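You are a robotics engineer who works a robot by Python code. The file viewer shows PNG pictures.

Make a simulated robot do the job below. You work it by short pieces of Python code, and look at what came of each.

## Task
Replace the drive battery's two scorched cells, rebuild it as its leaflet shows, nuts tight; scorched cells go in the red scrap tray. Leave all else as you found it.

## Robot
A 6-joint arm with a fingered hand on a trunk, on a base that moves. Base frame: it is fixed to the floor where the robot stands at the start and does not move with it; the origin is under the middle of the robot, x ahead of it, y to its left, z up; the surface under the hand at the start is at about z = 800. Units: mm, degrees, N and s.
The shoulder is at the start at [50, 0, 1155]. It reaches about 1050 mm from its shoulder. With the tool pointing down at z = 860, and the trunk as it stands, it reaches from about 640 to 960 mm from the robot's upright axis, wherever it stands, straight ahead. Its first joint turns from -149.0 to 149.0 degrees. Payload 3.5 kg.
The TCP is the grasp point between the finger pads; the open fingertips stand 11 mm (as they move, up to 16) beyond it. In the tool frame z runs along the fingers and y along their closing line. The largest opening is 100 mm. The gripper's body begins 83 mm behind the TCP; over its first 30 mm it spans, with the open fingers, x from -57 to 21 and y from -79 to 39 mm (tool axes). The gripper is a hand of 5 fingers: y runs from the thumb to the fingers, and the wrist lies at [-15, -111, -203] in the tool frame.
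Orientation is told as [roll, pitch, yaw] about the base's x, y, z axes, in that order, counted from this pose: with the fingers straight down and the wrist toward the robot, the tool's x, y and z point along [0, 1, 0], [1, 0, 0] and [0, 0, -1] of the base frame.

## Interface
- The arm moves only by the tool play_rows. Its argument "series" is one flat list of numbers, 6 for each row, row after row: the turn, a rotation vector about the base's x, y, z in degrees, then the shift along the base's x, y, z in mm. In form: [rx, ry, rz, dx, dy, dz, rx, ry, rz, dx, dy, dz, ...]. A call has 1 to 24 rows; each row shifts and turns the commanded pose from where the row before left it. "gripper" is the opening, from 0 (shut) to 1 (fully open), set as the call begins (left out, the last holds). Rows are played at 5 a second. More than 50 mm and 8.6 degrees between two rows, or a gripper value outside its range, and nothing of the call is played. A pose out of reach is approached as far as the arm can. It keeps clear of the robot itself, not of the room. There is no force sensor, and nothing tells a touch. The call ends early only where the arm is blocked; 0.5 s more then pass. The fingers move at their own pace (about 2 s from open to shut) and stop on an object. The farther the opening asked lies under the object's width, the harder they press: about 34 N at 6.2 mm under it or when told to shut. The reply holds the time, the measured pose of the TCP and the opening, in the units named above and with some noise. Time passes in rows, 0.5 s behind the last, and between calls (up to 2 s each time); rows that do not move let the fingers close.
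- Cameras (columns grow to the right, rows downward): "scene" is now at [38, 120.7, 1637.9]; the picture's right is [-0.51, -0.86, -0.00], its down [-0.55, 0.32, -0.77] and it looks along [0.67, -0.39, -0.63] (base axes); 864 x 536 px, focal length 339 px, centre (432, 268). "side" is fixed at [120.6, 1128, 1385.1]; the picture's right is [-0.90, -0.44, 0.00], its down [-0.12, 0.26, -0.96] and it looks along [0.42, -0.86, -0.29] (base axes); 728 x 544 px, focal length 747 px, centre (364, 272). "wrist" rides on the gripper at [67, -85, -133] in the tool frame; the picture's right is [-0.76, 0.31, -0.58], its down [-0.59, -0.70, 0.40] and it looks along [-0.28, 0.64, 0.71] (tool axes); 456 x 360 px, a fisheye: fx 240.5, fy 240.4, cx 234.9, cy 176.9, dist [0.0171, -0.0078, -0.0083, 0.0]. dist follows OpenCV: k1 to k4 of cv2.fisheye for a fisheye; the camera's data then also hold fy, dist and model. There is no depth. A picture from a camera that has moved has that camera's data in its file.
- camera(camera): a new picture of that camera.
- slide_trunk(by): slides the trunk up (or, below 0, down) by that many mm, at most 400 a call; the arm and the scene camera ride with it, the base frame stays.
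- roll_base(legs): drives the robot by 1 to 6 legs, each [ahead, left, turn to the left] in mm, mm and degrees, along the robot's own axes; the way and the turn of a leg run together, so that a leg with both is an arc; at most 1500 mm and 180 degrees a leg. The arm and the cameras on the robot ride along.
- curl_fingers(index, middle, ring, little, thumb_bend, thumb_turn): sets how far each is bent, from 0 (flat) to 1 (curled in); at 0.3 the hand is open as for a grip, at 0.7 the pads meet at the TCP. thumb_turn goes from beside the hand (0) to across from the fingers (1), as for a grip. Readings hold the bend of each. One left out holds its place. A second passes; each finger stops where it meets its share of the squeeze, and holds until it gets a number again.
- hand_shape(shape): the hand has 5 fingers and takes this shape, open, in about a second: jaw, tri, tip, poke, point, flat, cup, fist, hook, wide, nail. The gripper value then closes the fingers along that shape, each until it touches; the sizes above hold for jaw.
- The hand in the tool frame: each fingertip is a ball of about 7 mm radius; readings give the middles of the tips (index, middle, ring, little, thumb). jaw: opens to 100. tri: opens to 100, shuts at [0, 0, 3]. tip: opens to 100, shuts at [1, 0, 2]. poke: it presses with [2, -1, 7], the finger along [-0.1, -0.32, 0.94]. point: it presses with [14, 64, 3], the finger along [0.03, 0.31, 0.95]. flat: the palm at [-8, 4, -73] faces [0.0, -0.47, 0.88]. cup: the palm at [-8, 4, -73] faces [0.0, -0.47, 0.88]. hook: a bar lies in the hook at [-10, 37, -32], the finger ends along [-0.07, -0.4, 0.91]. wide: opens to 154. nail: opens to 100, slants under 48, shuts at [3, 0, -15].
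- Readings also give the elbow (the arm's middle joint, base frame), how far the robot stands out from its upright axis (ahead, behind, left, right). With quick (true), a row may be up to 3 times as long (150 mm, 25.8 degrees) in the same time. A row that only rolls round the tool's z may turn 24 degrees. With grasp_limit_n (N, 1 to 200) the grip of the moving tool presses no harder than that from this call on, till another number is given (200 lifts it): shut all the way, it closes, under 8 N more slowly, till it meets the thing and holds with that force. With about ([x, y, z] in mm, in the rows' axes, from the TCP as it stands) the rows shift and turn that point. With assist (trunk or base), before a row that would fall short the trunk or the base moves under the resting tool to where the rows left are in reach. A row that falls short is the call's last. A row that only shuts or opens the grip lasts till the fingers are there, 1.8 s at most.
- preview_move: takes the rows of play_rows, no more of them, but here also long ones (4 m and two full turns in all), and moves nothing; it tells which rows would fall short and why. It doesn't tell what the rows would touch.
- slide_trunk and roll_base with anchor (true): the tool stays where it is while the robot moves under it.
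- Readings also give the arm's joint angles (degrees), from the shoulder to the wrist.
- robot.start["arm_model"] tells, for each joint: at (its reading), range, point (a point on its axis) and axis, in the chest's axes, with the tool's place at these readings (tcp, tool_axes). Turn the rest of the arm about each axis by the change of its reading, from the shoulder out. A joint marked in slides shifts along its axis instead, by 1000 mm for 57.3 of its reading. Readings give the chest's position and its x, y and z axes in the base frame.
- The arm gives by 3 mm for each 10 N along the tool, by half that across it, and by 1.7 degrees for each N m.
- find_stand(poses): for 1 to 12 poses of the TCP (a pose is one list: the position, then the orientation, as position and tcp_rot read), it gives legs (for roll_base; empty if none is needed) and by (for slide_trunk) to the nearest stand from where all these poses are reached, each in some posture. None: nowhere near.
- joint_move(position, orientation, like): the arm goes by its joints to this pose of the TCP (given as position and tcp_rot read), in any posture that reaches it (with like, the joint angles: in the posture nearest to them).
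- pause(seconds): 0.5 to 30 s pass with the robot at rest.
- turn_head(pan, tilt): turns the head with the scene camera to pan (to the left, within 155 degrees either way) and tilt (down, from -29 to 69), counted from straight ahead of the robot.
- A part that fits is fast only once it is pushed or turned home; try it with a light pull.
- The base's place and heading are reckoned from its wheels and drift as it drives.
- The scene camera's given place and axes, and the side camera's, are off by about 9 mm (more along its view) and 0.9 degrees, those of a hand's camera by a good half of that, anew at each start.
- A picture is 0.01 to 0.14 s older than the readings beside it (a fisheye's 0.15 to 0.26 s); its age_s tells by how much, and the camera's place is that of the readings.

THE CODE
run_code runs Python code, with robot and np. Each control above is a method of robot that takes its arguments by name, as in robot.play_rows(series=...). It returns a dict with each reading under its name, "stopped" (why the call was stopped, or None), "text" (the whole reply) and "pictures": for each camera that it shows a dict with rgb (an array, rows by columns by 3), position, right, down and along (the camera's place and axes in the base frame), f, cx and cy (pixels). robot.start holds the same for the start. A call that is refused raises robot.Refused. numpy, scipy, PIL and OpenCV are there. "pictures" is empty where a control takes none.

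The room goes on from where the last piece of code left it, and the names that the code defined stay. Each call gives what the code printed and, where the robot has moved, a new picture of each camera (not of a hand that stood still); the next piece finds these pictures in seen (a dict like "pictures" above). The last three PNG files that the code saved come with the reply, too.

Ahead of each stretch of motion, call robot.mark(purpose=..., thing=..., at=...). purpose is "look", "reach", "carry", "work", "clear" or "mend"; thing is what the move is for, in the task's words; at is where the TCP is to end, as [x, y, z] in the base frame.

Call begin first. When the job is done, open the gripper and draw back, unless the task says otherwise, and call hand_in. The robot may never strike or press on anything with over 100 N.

Request:
begin()

```text
The code runs in /workdir/runs/start0.
time_s: 0.0
position: [595.5, -445.7, 1126.4]
tcp_rot: [0.1, 0.0, -0.1]
opening: 99.7
shape: jaw
bend: [0.3, 0.3, 0.3, 0.3, 0.3, 0.98]
fingertips: [[6.5, 55.5, -0.4], [-11.2, 57.0, 3.5], [-28.1, 56.9, -0.8], [-42.7, 53.3, -21.1], [-0.1, -57.7, 3.2]]
joint angles: [46.7, 105.5, 0.0, 10.1, 26.5, -79.3, -45.5]
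elbow: [416.4, -390.3, 1303.8]
trunk travel left (down, up): [-650.0, 60.0]
robot x, y, heading: [1.0, 0.3, 0.3]
stands out: [666.0, 310.0, 310.0, 513.0]
chest position: [-0.7, -0.1, 1154.6]
chest axes: [[1.0, 0.0, -0.0005], [0.0, 1.0, 0.0004], [0.0005, -0.0004, 1.0]]
head pan, tilt: [-30.6, 39.3]
at 0 s; pictures: scene, wrist, side
```

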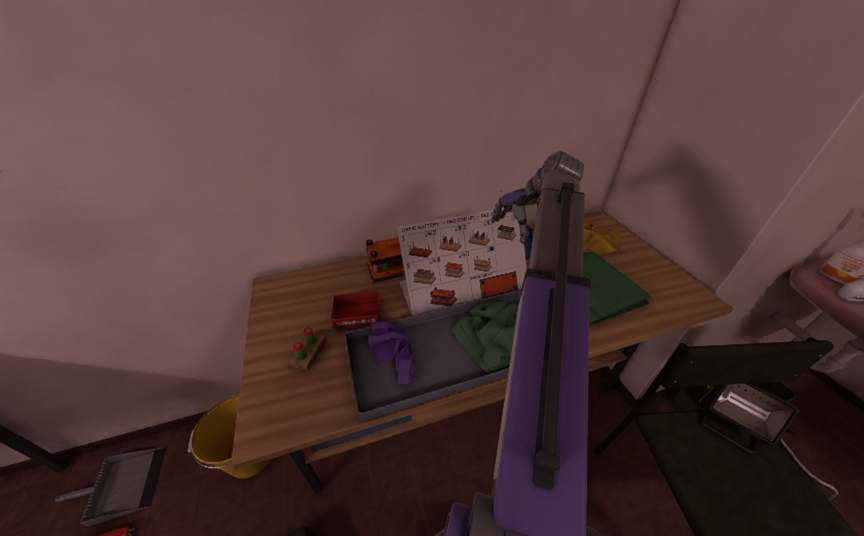

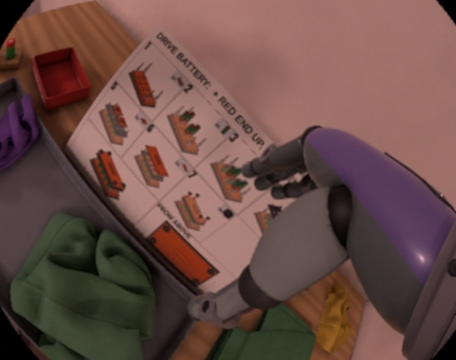

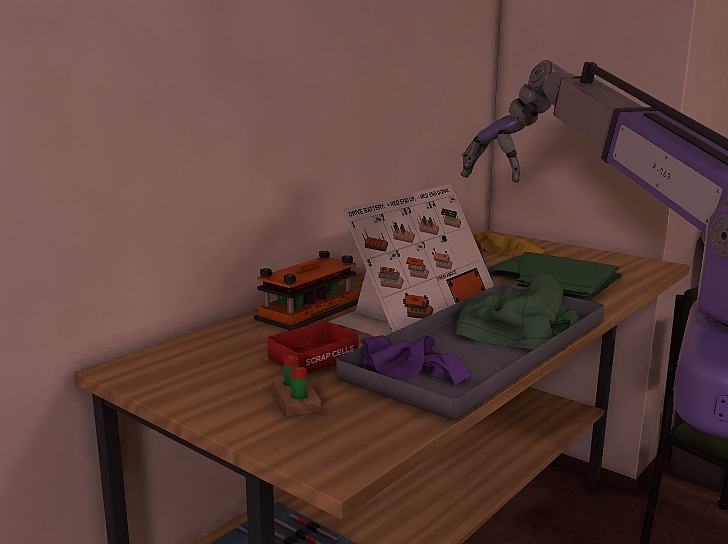

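```python
from PIL import Image
import numpy as np, cv2, json
print(robot.start.keys())
print(robot.start['arm_model'])
P=robot.start['pictures']
for k,v in P.items():
    print(k,{a:(b if a!='rgb' else b.shape) for a,b in v.items()})
def crop(img,x0,y0,x1,y1,s,name,gain=1.0):
    im=Image.fromarray(np.clip(img[y0:y1,x0:x1].astype(float)*gain,0,255).astype(np.uint8))
    im=im.resize((int((x1-x0)*s),int((y1-y0)*s)),Image.LANCZOS); im.save(name)
crop(P['side']['rgb'],240,170,520,430,4,'a.png',1.6)
crop(P['scene']['rgb'],280,200,560,400,4,'b.png',1.6)
crop(P['wrist']['rgb'],50,20,330,300,4,'c.png',1.4)
```

```text
dict_keys(['stopped', 'text', 'time_s', 'position', 'tcp_rot', 'opening', 'shape', 'bend', 'fingertips', 'joint angles', 'elbow', 'trunk travel left (down, up)', 'robot x, y, heading', 'stands out', 'chest position', 'chest axes', 'head pan, tilt', 'pictures', 'arm_model'])
{'at': [46.7, 105.46, 0.0, 10.08, 26.47, -79.35, -45.54], 'range': [[-147.0, 147.0], [38.0, 138.0], [0.0, 0.0], [0.0, 19.0], [-164.0, 164.0], [-115.0, 115.0], [-172.0, 172.0]], 'point': [[49.5, 0.4, -129.7], [49.4, 0.5, 0.3], [287.3, -252.0, 96.5], [416.8, -389.4, 148.9], [416.8, -389.4, 148.9], [482.9, -459.5, 175.6], [522.0, -459.5, 123.7]], 'axis': [[0.0005, -0.0004, -1.0], [-0.7278, -0.6858, -0.0001], [0.0, 0.0, 0.0], [0.6608, -0.7013, 0.2672], [0.6608, -0.7013, 0.2672], [-0.5698, -0.7006, -0.4296], [0.6023, -0.0002, -0.7983]], 'slides': [False, False, False, True, False, False, False], 'tcp': [594.2, -444.6, -27.2], 'tool_axes': [[-0.0001, 1.0, -0.0003], [1.0, 0.0001, 0.0006], [0.0006, -0.0003, -1.0]]}
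scene {'position': array([  38. ,  120.7, 1637.9]), 'right': array([-5.089e-01, -8.608e-01, -1.000e-04]), 'down': array([-0.5451,  0.3224, -0.7739]), 'along': array([ 0.6662, -0.3938, -0.6333]), 'f': 339.2, 'cx': 432.0, 'cy': 268.0, 'age_s': 0.111, 'rgb': (536, 864, 3)}
wrist {'position': array([ 510.8, -378.7, 1259.2]), 'right': array([ 0.3073, -0.7568,  0.5769]), 'down': array([-0.7025, -0.5893, -0.399 ]), 'along': array([ 0.6419, -0.2828, -0.7128]), 'f': 240.5, 'cx': 234.9, 'cy': 176.9, 'fy': 240.4, 'dist': array([ 0.0171, -0.0078, -0.0083,  0.    ]), 'model': 'fisheye', 'age_s': 0.257, 'rgb': (360, 456, 3)}
side {'position': array([ 120.6, 1128. , 1385.1]), 'right': array([-0.8993, -0.4374,  0.    ]), 'down': array([-0.1247,  0.2565, -0.9585]), 'along': array([ 0.4192, -0.8619, -0.2852]), 'f': 747.3, 'cx': 364.0, 'cy': 272.0, 'age_s': 0.107, 'rgb': (544, 728, 3)}
at 0 s; pictures: a.png, b.png, c.png
```

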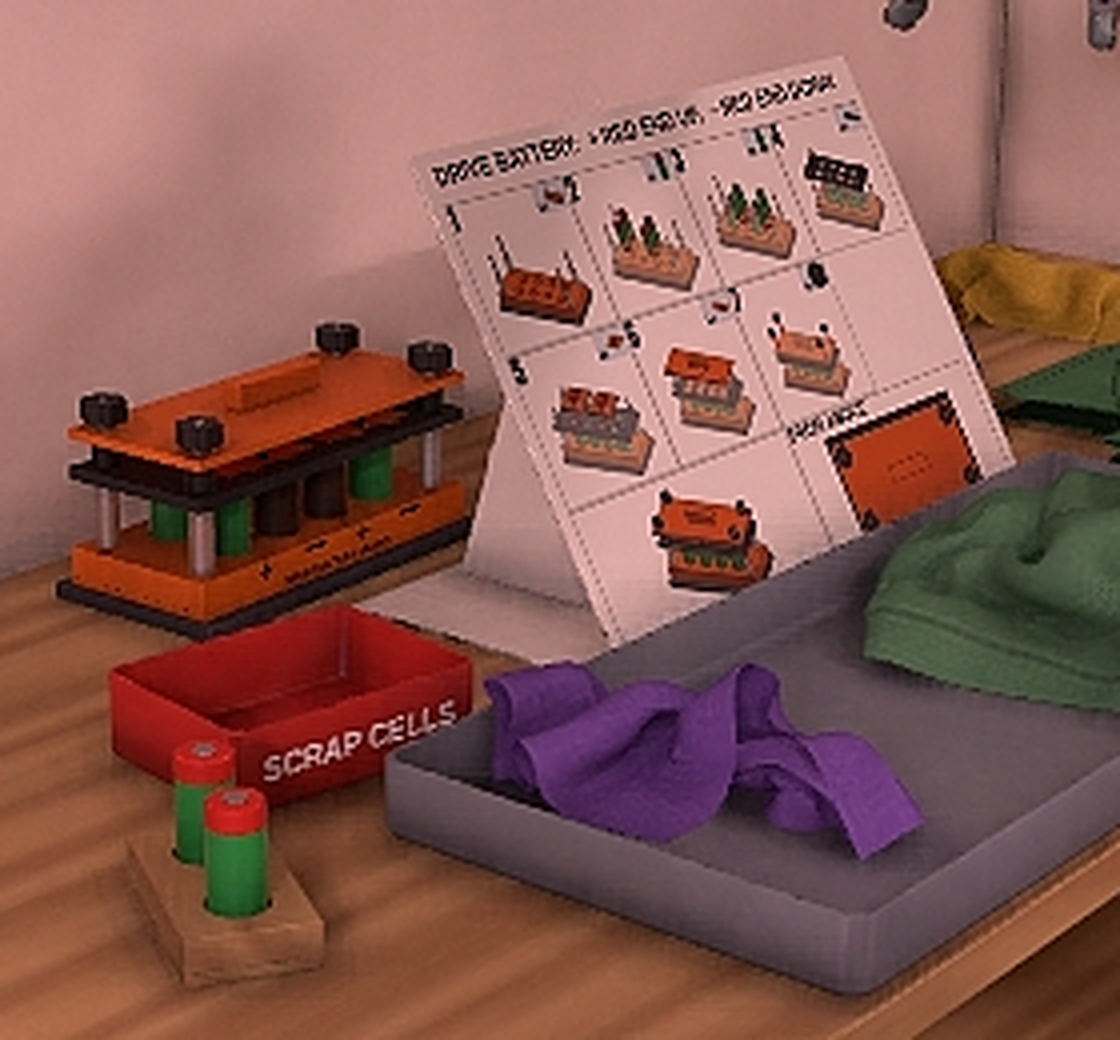

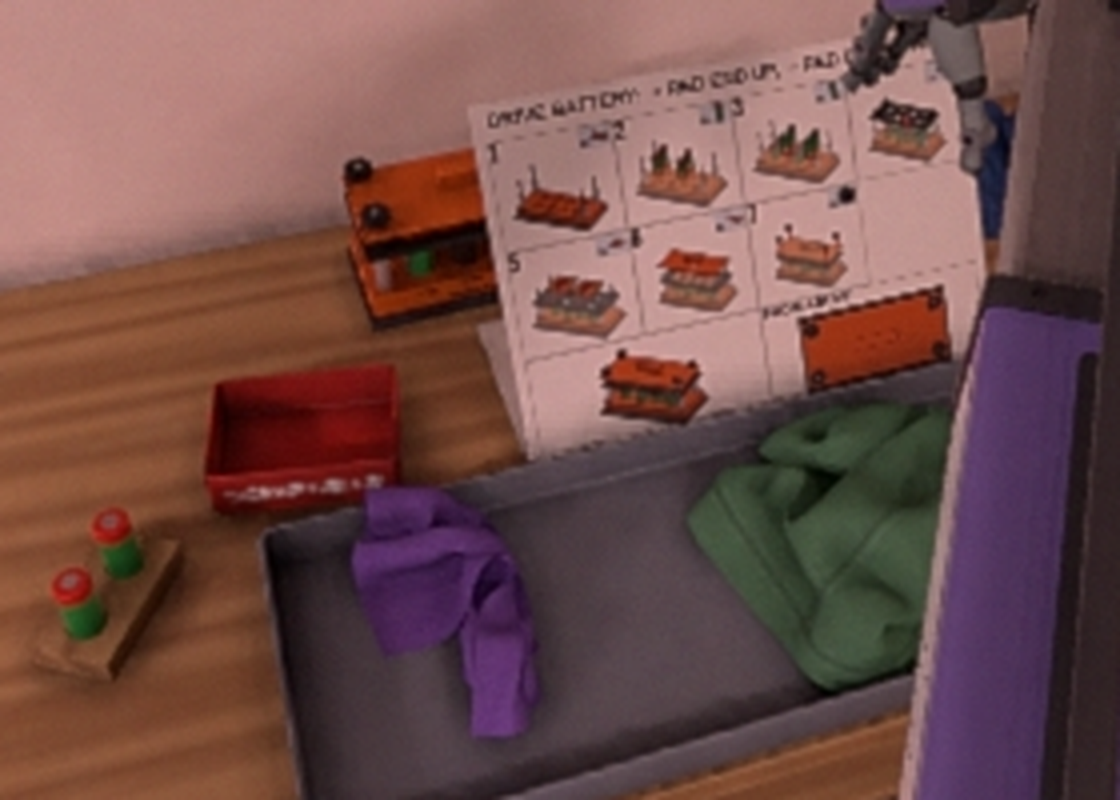

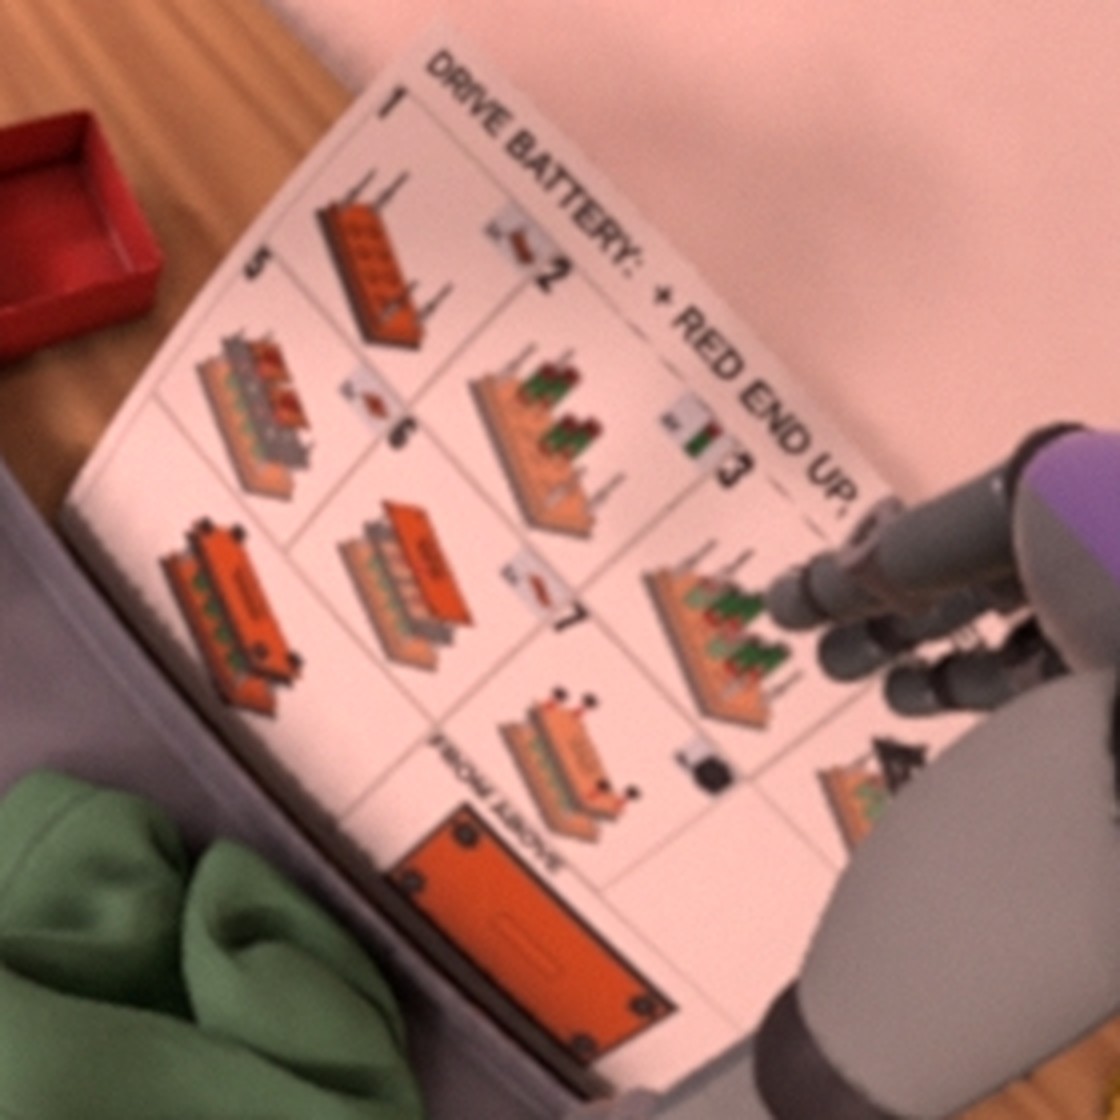

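```python
import time
def avg(cam,n=6):
    ims=[];
    for i in range(n):
        r=robot.camera(camera=cam); p=r['pictures'][cam]; ims.append(p['rgb'].astype(float))
    p=dict(p); p['rgb']=np.mean(ims,0); p['t']=r.get('time_s'); return p
S=avg('side',10); C=avg('scene',10); W=avg('wrist',8)
print(S['t'],C['t'],W['t'])
crop(S['rgb'],245,240,375,345,9,'a.png',2.0)
crop(S['rgb'],340,175,510,345,7,'b.png',1.7)
crop(W['rgb'],60,20,300,300,4.5,'c.png',1.3)
```

```text
None None None
at 0 s; pictures: a.png, b.png, c.png
```

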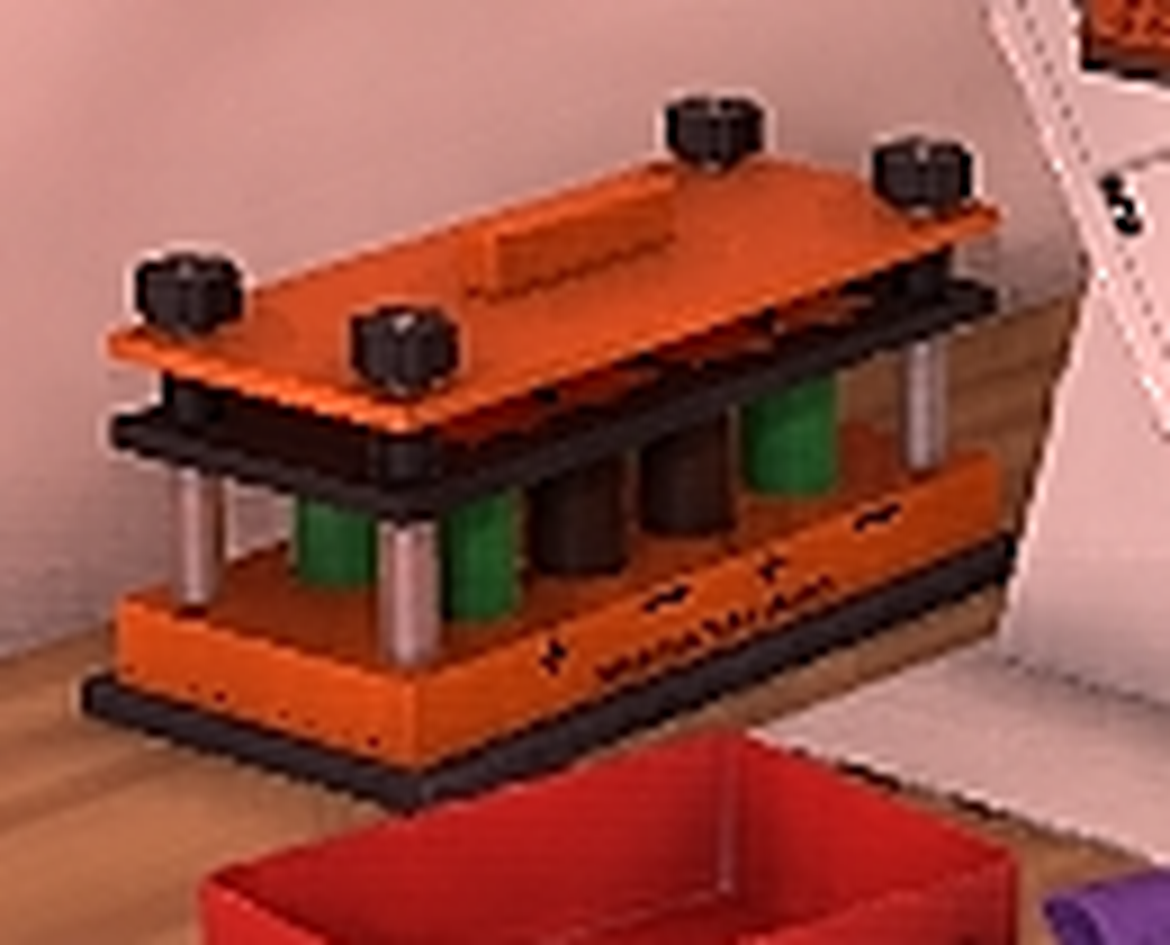

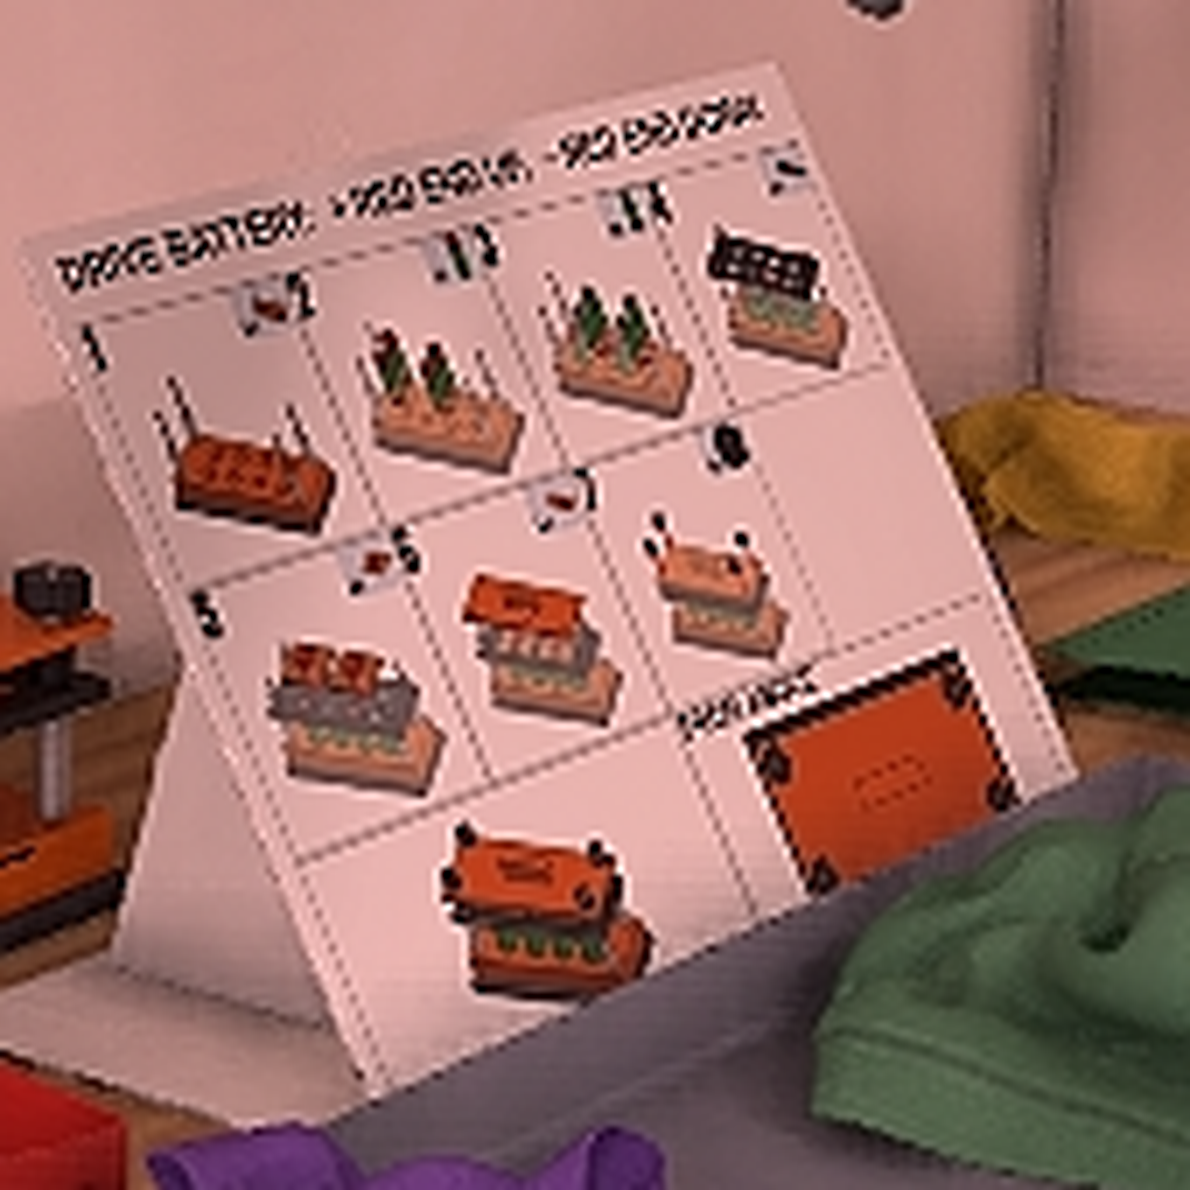

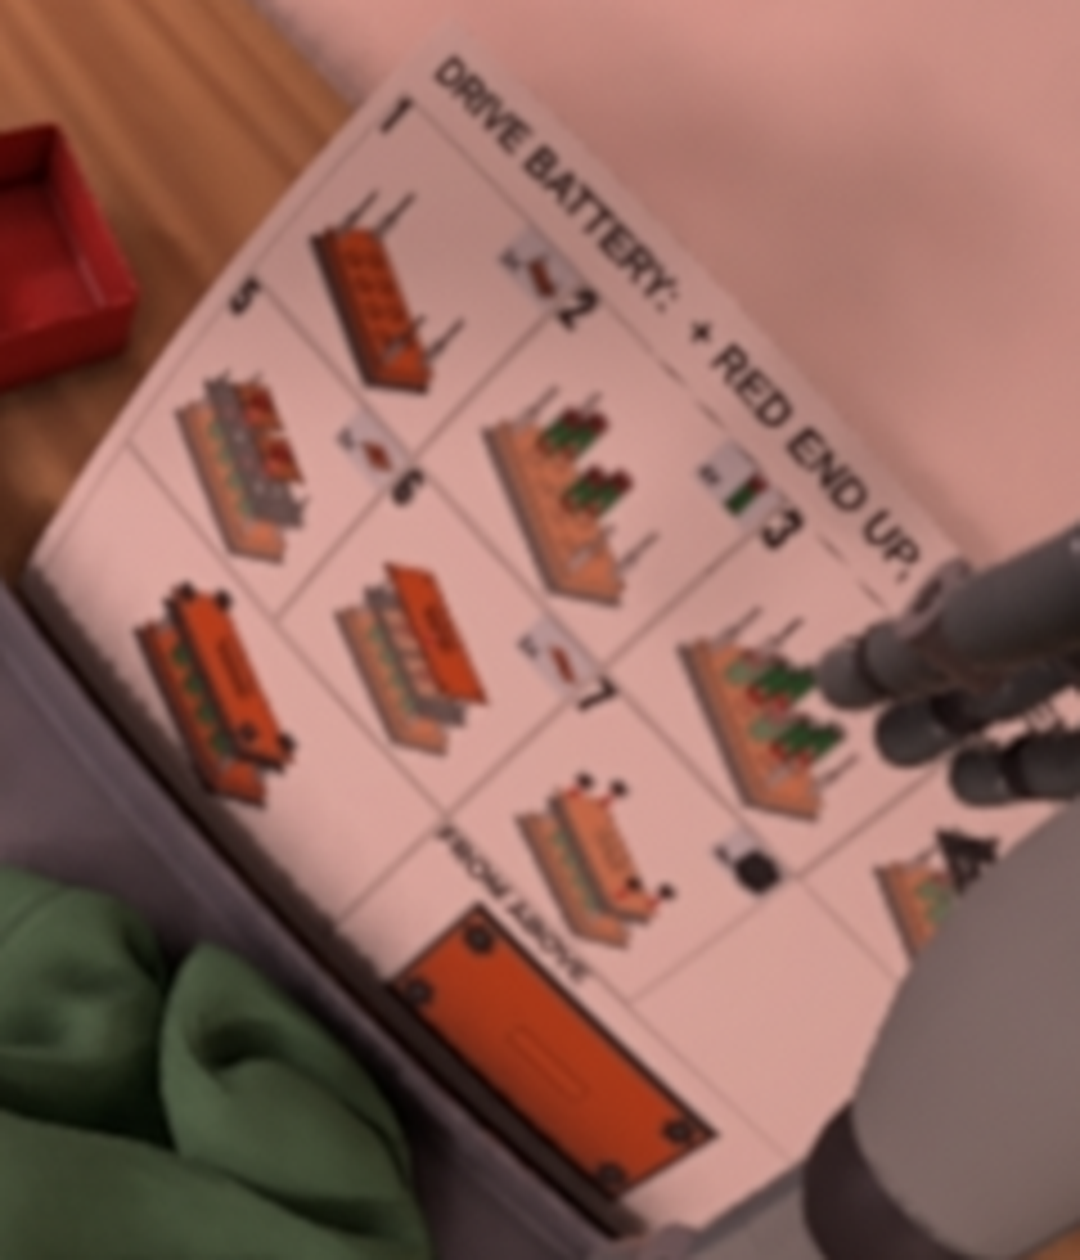

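```python
from scipy.spatial.transform import Rotation as Rot
from scipy.optimize import least_squares
def camR(p): return np.array([p['right'],p['down'],p['along']],float)
def ray(p,u,v):
    if p.get('model')=='fisheye':
        x=(u-p['cx'])/p['f']; y=(v-p['cy'])/p['fy']; td=np.hypot(x,y); k=p['dist']; t=td
        for i in range(20):
            f=t*(1+k[0]*t**2+k[1]*t**4+k[2]*t**6+k[3]*t**8)-td
            t-=f/(1+3*k[0]*t**2+5*k[1]*t**4+7*k[2]*t**6+9*k[3]*t**8)
        d=np.array([x/max(td,1e-9)*np.sin(t),y/max(td,1e-9)*np.sin(t),np.cos(t)])
    else: d=np.array([(u-p['cx'])/p['f'],(v-p['cy'])/p['f'],1.])
    d=camR(p).T@d; return np.array(p['position'],float),d/np.linalg.norm(d)
def proj(p,X):
    X=np.asarray(X,float); c=(X-np.asarray(p['position']))@camR(p).T
    if p.get('model')=='fisheye':
        r=np.hypot(c[...,0],c[...,1]); t=np.arctan2(r,c[...,2]); k=p['dist']
        td=t*(1+k[0]*t**2+k[1]*t**4+k[2]*t**6+k[3]*t**8); s=td/np.maximum(r,1e-9)
        return np.stack([p['cx']+p['f']*s*c[...,0],p['cy']+p['fy']*s*c[...,1]],-1)
    return np.stack([p['cx']+p['f']*c[...,0]/c[...,2],p['cy']+p['f']*c[...,1]/c[...,2]],-1)
def onz(p,u,v,z):
    o,d=ray(p,u,v); return o+d*(z-o[2])/d[2]
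def tri(*obs):
    A=np.zeros((3,3));b=np.zeros(3);R=[]
    for p,u,v in obs:
        o,d=ray(p,u,v);M=np.eye(3)-np.outer(d,d);A+=M;b+=M@o;R.append((o,M))
    X=np.linalg.solve(A,b); return X,[round(float(np.linalg.norm(M@(X-o))),1) for o,M in R]
np.set_printoptions(precision=1,suppress=True)
from PIL import ImageDraw
def gcrop(p,x0,y0,x1,y1,s,name,gain=1.0,pts=None,step=10,lines=None,gamma=1.0):
    img=p['rgb'] if isinstance(p,dict) else p
    a=np.clip(img[y0:y1,x0:x1].astype(float)*gain,0,255); a=255*(a/255)**gamma
    im=Image.fromarray(a.astype(np.uint8)).resize((int((x1-x0)*s),int((y1-y0)*s)),Image.BICUBIC)
    d=ImageDraw.Draw(im)
    # continuous coords: pixel i spans i..i+1
    if step:
        for x in range((x0//step+1)*step,x1,step):
            d.line([((x-x0)*s,0),((x-x0)*s,8)],fill=(255,255,0)); d.text(((x-x0)*s+2,8),str(x),fill=(255,255,0))
        for y in range((y0//step+1)*step,y1,step):
            d.line([(0,(y-y0)*s),(8,(y-y0)*s)],fill=(255,255,0)); d.text((10,(y-y0)*s-5),str(y),fill=(255,255,0))
    if pts is not None:
        for u,v in pts:
            a,b=(u-x0)*s,(v-y0)*s; d.line([(a-4,b),(a+4,b)],fill=(0,255,255)); d.line([(a,b-4),(a,b+4)],fill=(0,255,255))
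    if lines is not None:
        for L in lines: d.line([((u-x0)*s,(v-y0)*s) for u,v in L],fill=(0,255,255))
    im.save(name)
def sc(x,y): return (C,280+x/4,200+y/4)
def sd(x,y): return (S,240+x/4,170+y/4)
for n,a,b in [('nutBL',(357,168),(104,407)),('nutFL',(375,213),(199,433)),('basecornerFL',(374,328),(207,638)),('leafTL',(468,104),(412,156)),
  ('trayBL',(217,381),(111,670)),('trayBR',(396,365),(347,605)),('trayFR',(401,465),(472,660)),('cellA',(112,520),(204,750)),('cellB',(72,581),(236,797)),('grey BL',(262,530),(388,765)),('leafBL',(528,458),(612,648)),('leaf foot',(478,324),(358,606))]:
    print(n,*tri(sc(*a),sd(*b)))
print('table BL',*tri((C,253,277),(S,75,373)))
print('table FL',*tri((C,231,461),(S,341,503)))
print('table FR',*tri((C,731,309),(S,689,266)))
gcrop(C,220,180,760,480,2,'a.png',1.6,step=20)
gcrop(S,60,170,728,544,1.8,'b.png',1.6,step=20)
```

```text
nutBL [1014.7 -198.9  924.3] [12.1, 12.1]
nutFL [ 946.9 -187.3  921.5] [12.2, 12.2]
basecornerFL [ 931.7 -166.1  811.3] [10.3, 10.3]
leafTL [ 841.1 -236.3 1074.3] [12.1, 12.1]
trayBL [892.2 -14.4 852.8] [9.4, 9.4]
trayBR [ 835.8 -149.8  850.9] [10.1, 10.1]
trayFR [ 739.7 -109.2  847.1] [5.3, 5.3]
cellA [767.7 100.2 876.1] [7.5, 7.5]
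cellB [728.3 138.5 876.1] [6.7, 6.7]
grey BL [730.3   5.6 841.5] [10.6, 10.6]
leafBL [ 708.8 -205.5  827.2] [8.2, 8.2]
leaf foot [ 885.8 -249.4  811. ] [12.5, 12.5]
table BL [1180.7  205.3  812. ] [11.6, 11.6]
table FL [539.7 352.2 802.8] [8.4, 8.4]
table FR [  200.2 -1184.7   780.9] [16.4, 16.4]
at 0 s; pictures: a.png, b.png
```

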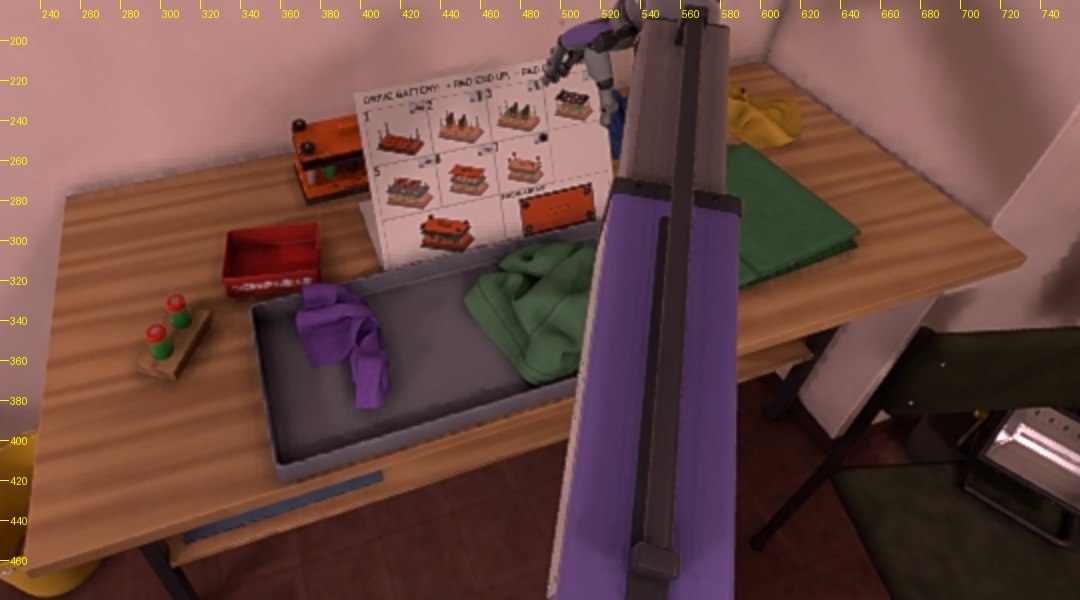

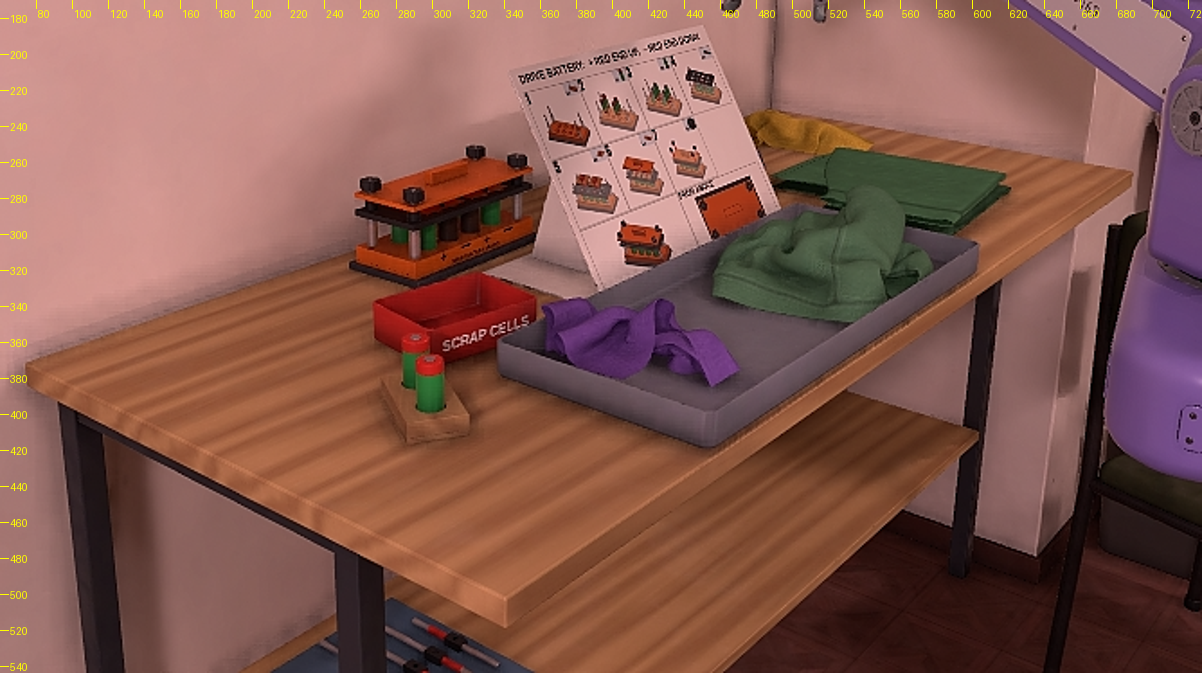

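```python
robot.mark(purpose="look",thing="floor in front of the table",at=[595.5,-445.7,1126.4])
r=robot.turn_head(pan=0,tilt=62)
print(r['text'])
C2=avg('scene',8)
print({a:b for a,b in C2.items() if a!='rgb'})
gcrop(C2,0,0,864,536,1.5,'a.png',1.8,step=50,gamma=0.8)
gcrop(S,500,0,728,544,2.2,'b.png',1.8,step=20,gamma=0.8)
```

```text
time_s: 1.4
position: [595.2, -445.6, 1126.5]
tcp_rot: [0.2, 0.1, -0.1]
opening: 99.7
shape: jaw
bend: [0.3, 0.3, 0.3, 0.3, 0.3, 0.98]
fingertips: [[6.5, 55.5, -0.4], [-11.2, 57.0, 3.5], [-28.1, 56.9, -0.8], [-42.7, 53.3, -21.1], [-0.1, -57.7, 3.2]]
joint angles: [46.7, 105.5, 0.0, 10.1, 26.5, -79.4, -45.5]
elbow: [416.4, -390.3, 1303.8]
trunk travel left (down, up): [-650.0, 60.0]
robot x, y, heading: [1.0, 0.3, 0.3]
stands out: [666.0, 310.0, 310.0, 513.0]
chest position: [-0.7, -0.1, 1154.6]
chest axes: [[1.0, 0.0, -0.0005], [0.0, 1.0, 0.0004], [0.0005, -0.0004, 1.0]]
head pan, tilt: [0.0, 62.0]
{'position': array([  26.2,  169.4, 1604.6]), 'right': array([ 0., -1., -0.]), 'down': array([-0.9, -0. , -0.5]), 'along': array([ 0.5,  0. , -0.9]), 'f': 339.2, 'cx': 432.0, 'cy': 268.0, 'age_s': 0.104, 't': None}
at 1 s; pictures: scene, wrist, side, a.png, b.png
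```

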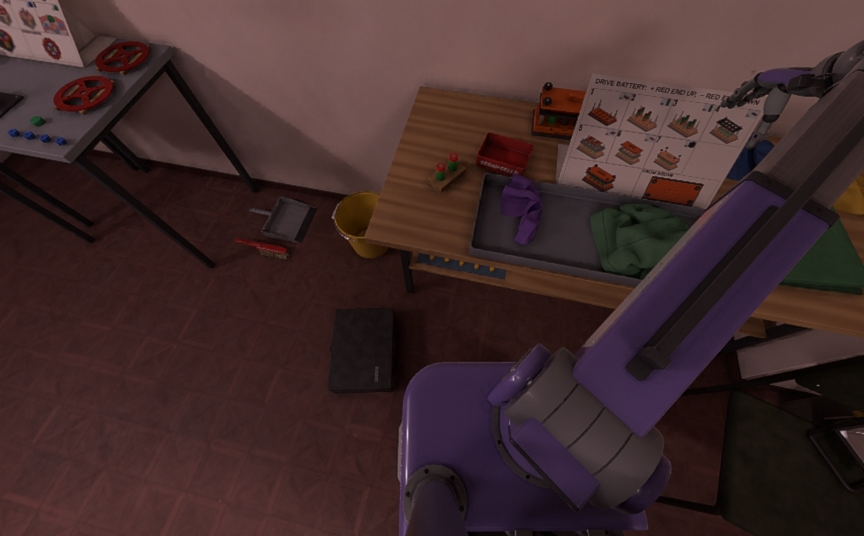

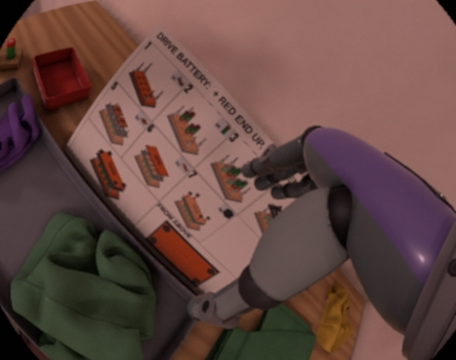

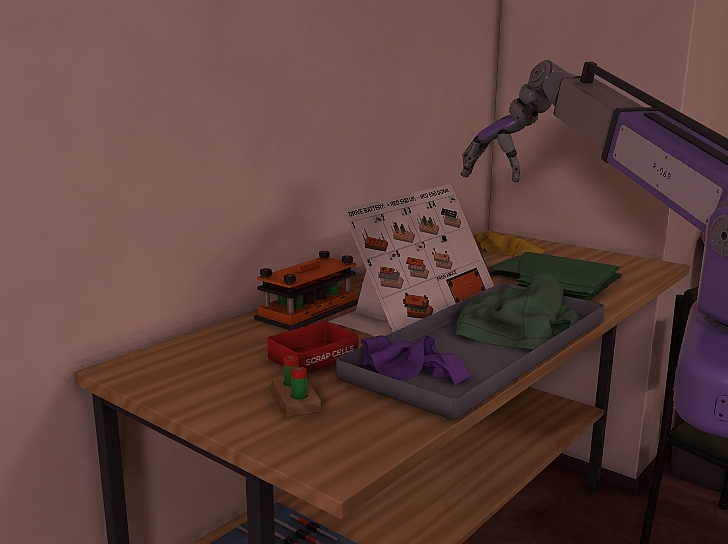

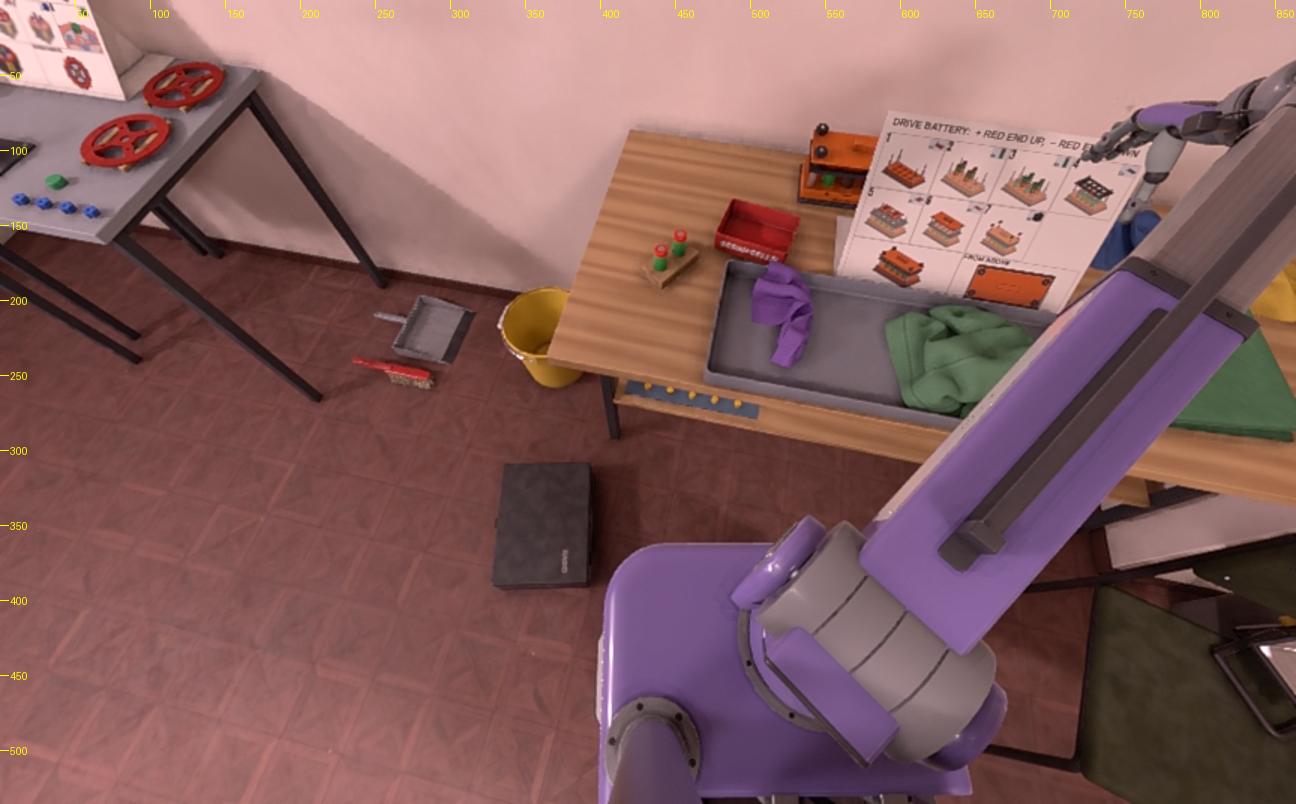

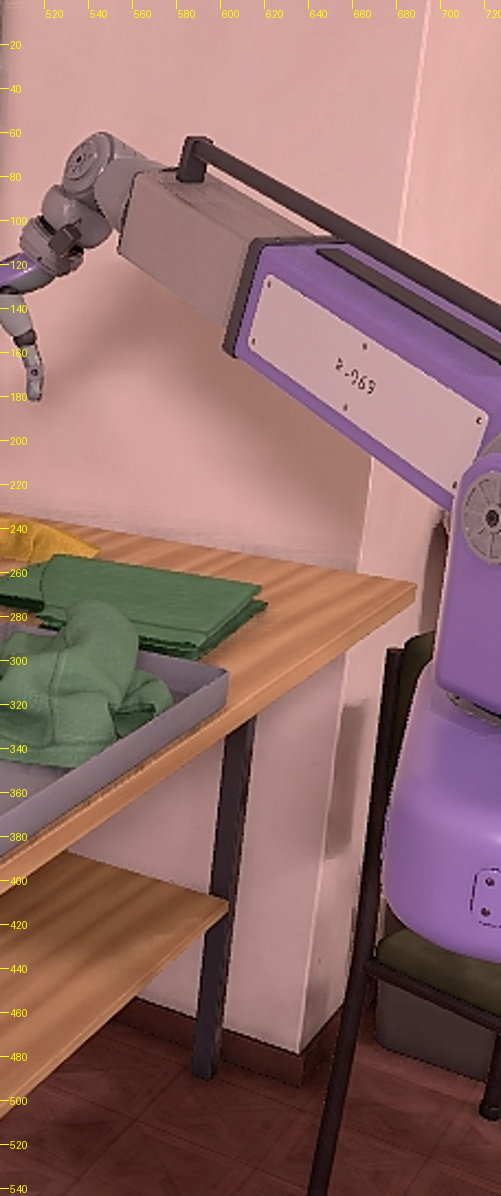

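```python
np.set_printoptions(precision=1,suppress=True)
print('shoulder proj side',proj(S,[49.5,0.4,1155]),proj(S,[49.5,100,1155]))
print('wrist proj side',proj(S,[482.9,-459.5,1330.2]), 'scene',proj(C,[482.9,-459.5,1330.2]))
print('table corners C2', onz(C2,365,237,800),onz(C2,420,86,800), onz(C2,863,330,800))
print('table corners C', onz(C,231,461,800),onz(C,253,277,800),onz(C,731,309,800))
print('table corners S', onz(S,341,503,800),onz(S,75,373,800),onz(S,689,266,800))
print('leg foot C2',onz(C2,410,292,0),'C',onz(C,318,490,0),'right foot',onz(S,593,489,0),onz(C,609,389,0))
print('shelf FR',*tri((S,604,410),(C,628,358)))
print('shelf FL',*tri((C2,411,268),(C,308,463)))
print('case',[onz(C2,u,v,z) for z in (0,100) for u,v in[(336,309),(393,309),(393,390),(329,390)]])
print('chair feet',onz(C,599,453,0))
print('chair seat',[onz(C2,u,v,450) for u,v in [(732,393),(719,511)]])
print('bucket',onz(C2,370,255,0),onz(C2,335,215,280))
print('carriage top',[onz(C2,u,v,z) for z in (950,1000) for u,v in[(450,363),(403,420),(645,527)]])
for u,v in [(675,380),(690,430),(720,437),(698,312)]:
    o,d=ray(S,u,v); print((u,v),[o+d*(y-o[1])/d[1] for y in (200,-200)])
```

```text
shoulder proj side [777.2 227.6] [780.3 244.2]
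wrist proj side [543.3  77.5] scene [560.7 177.8]
table corners C2 [552.4 359.4 800. ] [1227.4  215.9  800. ] [ 282.4 -884.6  800. ]
table corners C [551.2 354.6 800. ] [1217.5  209.1  800. ] [  212.9 -1162.9   800. ]
table corners S [531.5 354.1 800. ] [1178.8  199.6  800. ] [  181.9 -1094.7   800. ]
leg foot C2 [737.9 284.3   0. ] C [728.5 273.8   0. ] right foot [  384.6 -1136.8     0. ] [  409.4 -1190.4     0. ]
shelf FR [  395.1 -1191.9   266.7] [14.4, 14.4]
shelf FL [698.9 255.  326.8] [7.1, 7.1]
case [array([644.3, 653.9,   0. ]), array([644.5, 366.9,   0. ]), array([256.9, 345.7,   0. ]), array([256.7, 633.6,   0. ]), array([605.8, 623.7, 100. ]), array([606. , 354.6, 100. ]), array([242.5, 334.7, 100. ]), array([242.3, 604.6, 100. ])]
chair feet [ 221.7 -875.2    0. ]
chair seat [array([ 183.9, -796.6,  450. ]), array([-128.1, -631.3,  450. ])]
bucket [958.5 509.9   0. ] [1018.7  638.6  280. ]
carriage top [array([169.2, 135.6, 950. ]), array([ 70. , 220.9, 950. ]), array([ -81.8, -161.5,  950. ]), array([ 158.3,  138.2, 1000. ]), array([  66.7,  217. , 1000. ]), array([ -73.5, -136.2, 1000. ])]
(675, 380) [array([145.4, 200. , 994.6]), array([ 156.1, -200. ,  826.2])]
(690, 430) [array([121.1, 200. , 931.7]), array([ 121.3, -200. ,  736.2])]
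(720, 437) [array([ 87. , 200. , 930.2]), array([  72.5, -200. ,  734.2])]
(698, 312) [array([ 130. ,  200. , 1085.9]), array([ 134.1, -200. ,  956.9])]
at 1 s; pictures: none, as the robot has not moved
```

```python
gcrop(C,280,190,560,390,4.5,'a.png',1.6,step=10)
gcrop(C2,410,50,810,230,3.4,'b.png',1.6,step=10)
gcrop(S,245,110,545,420,4,'c.png',1.7,step=10)
```

```text
at 1 s; pictures: a.png, b.png, c.png
```

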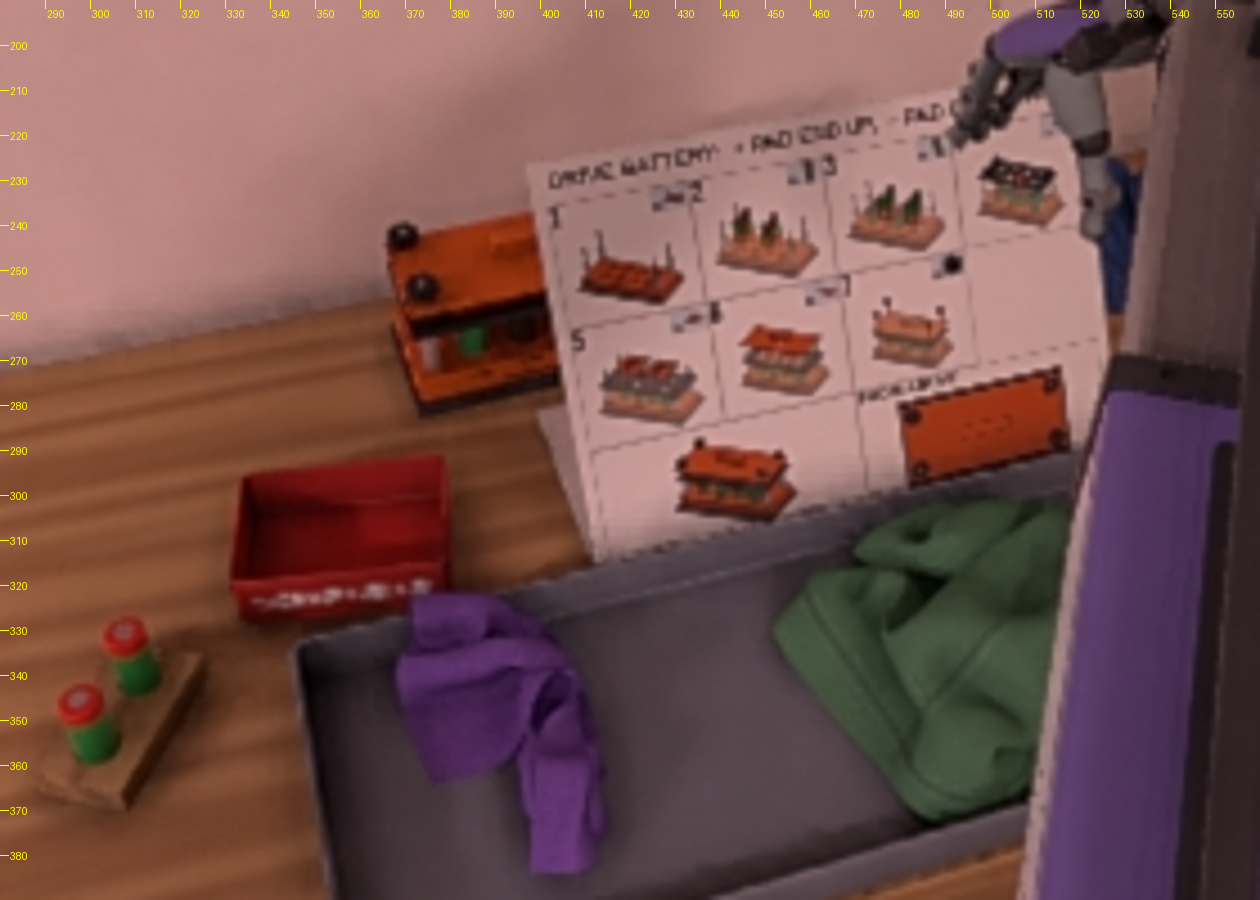

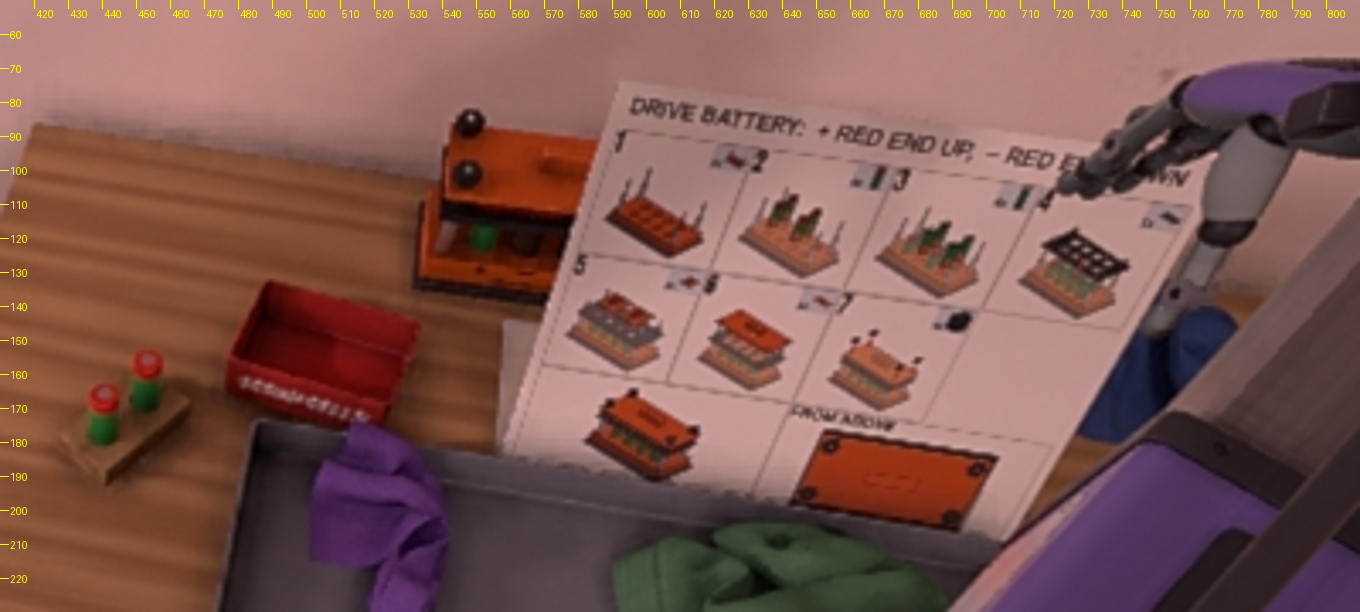

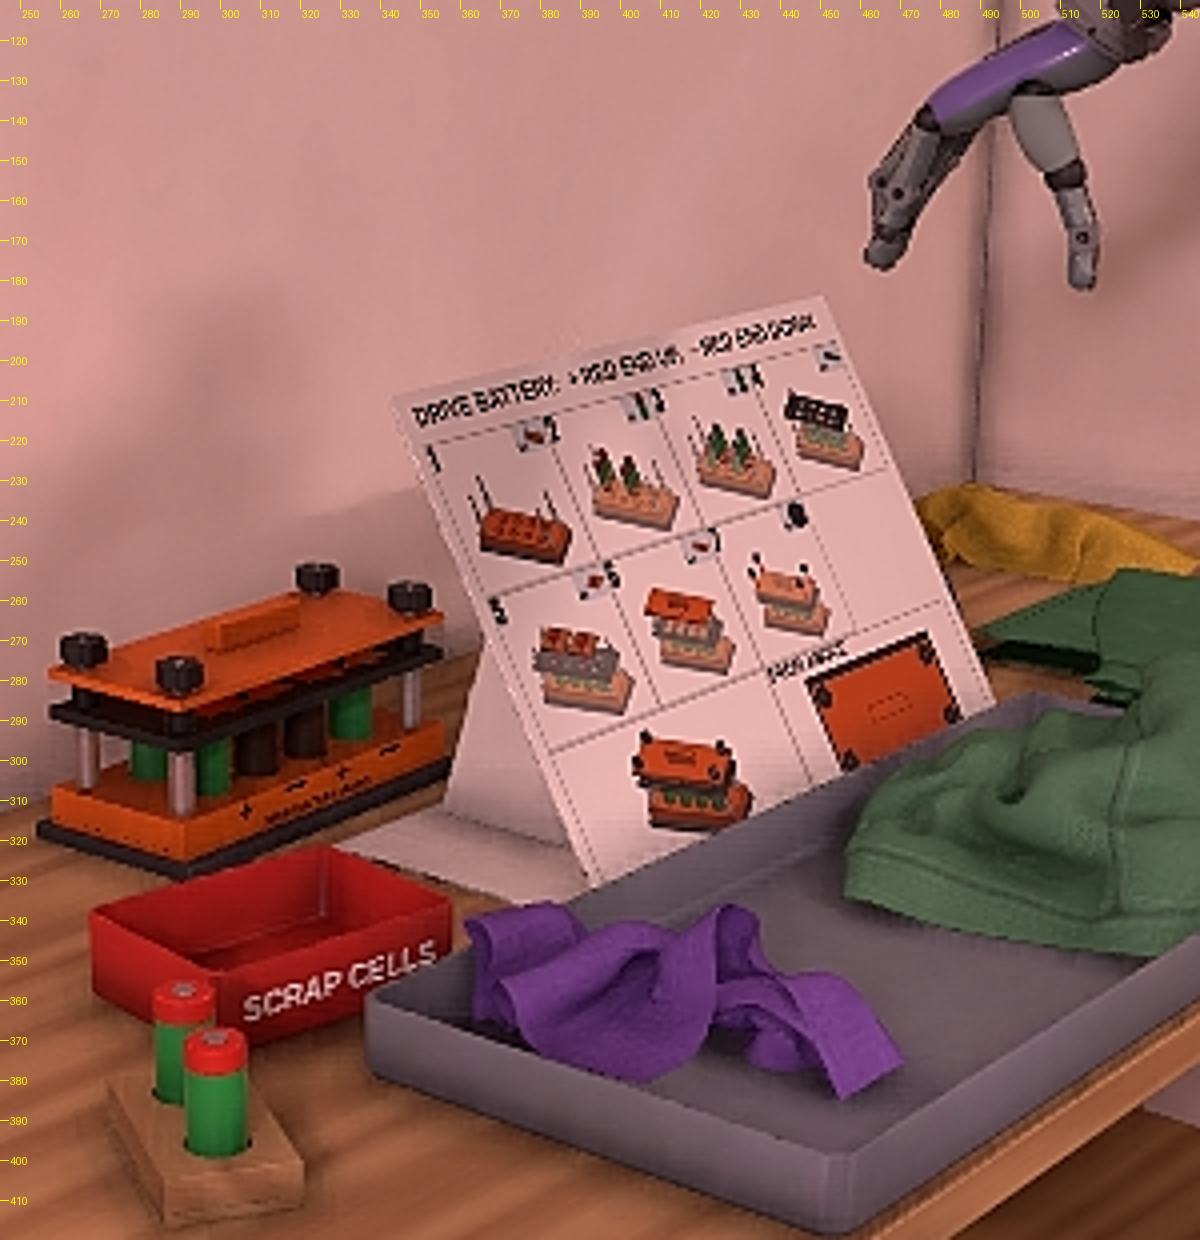

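```python
R0=np.array([[0,1,0],[1,0,0],[0,0,-1.]]).T  # columns: tool axes in base
def toolR(rpy): return Rot.from_euler('xyz',rpy,degrees=True).as_matrix()@R0
st=robot.start
tips=np.array(st['fingertips']); Tw=np.array(st['position'])+tips@toolR(st['tcp_rot']).T
print(proj(W,Tw),proj(S,Tw),proj(C,Tw),proj(C2,Tw))
gcrop(W,0,0,330,345,3.6,'a.png',1.4,step=10,pts=proj(W,Tw))
gcrop(W,170,130,340,345,5.5,'b.png',1.6,step=10,pts=proj(W,Tw))
```

```text
[[249.9 165. ]
 [262.4 178. ]
 [279.1 187.4]
 [306.4 191.5]
 [202.9 299.7]] [[458.6 171.9]
 [460.5 172.5]
 [463.1 169.5]
 [467.1 159.8]
 [509.7 176.8]] [[492.6 225.6]
 [497.  224.8]
 [501.9 221.9]
 [507.7 214.9]
 [521.7 246.2]] [[721.3 112.6]
 [728.  113.7]
 [737.6 112. ]
 [753.4 104.5]
 [746.3 152.8]]
at 1 s; pictures: a.png, b.png
```

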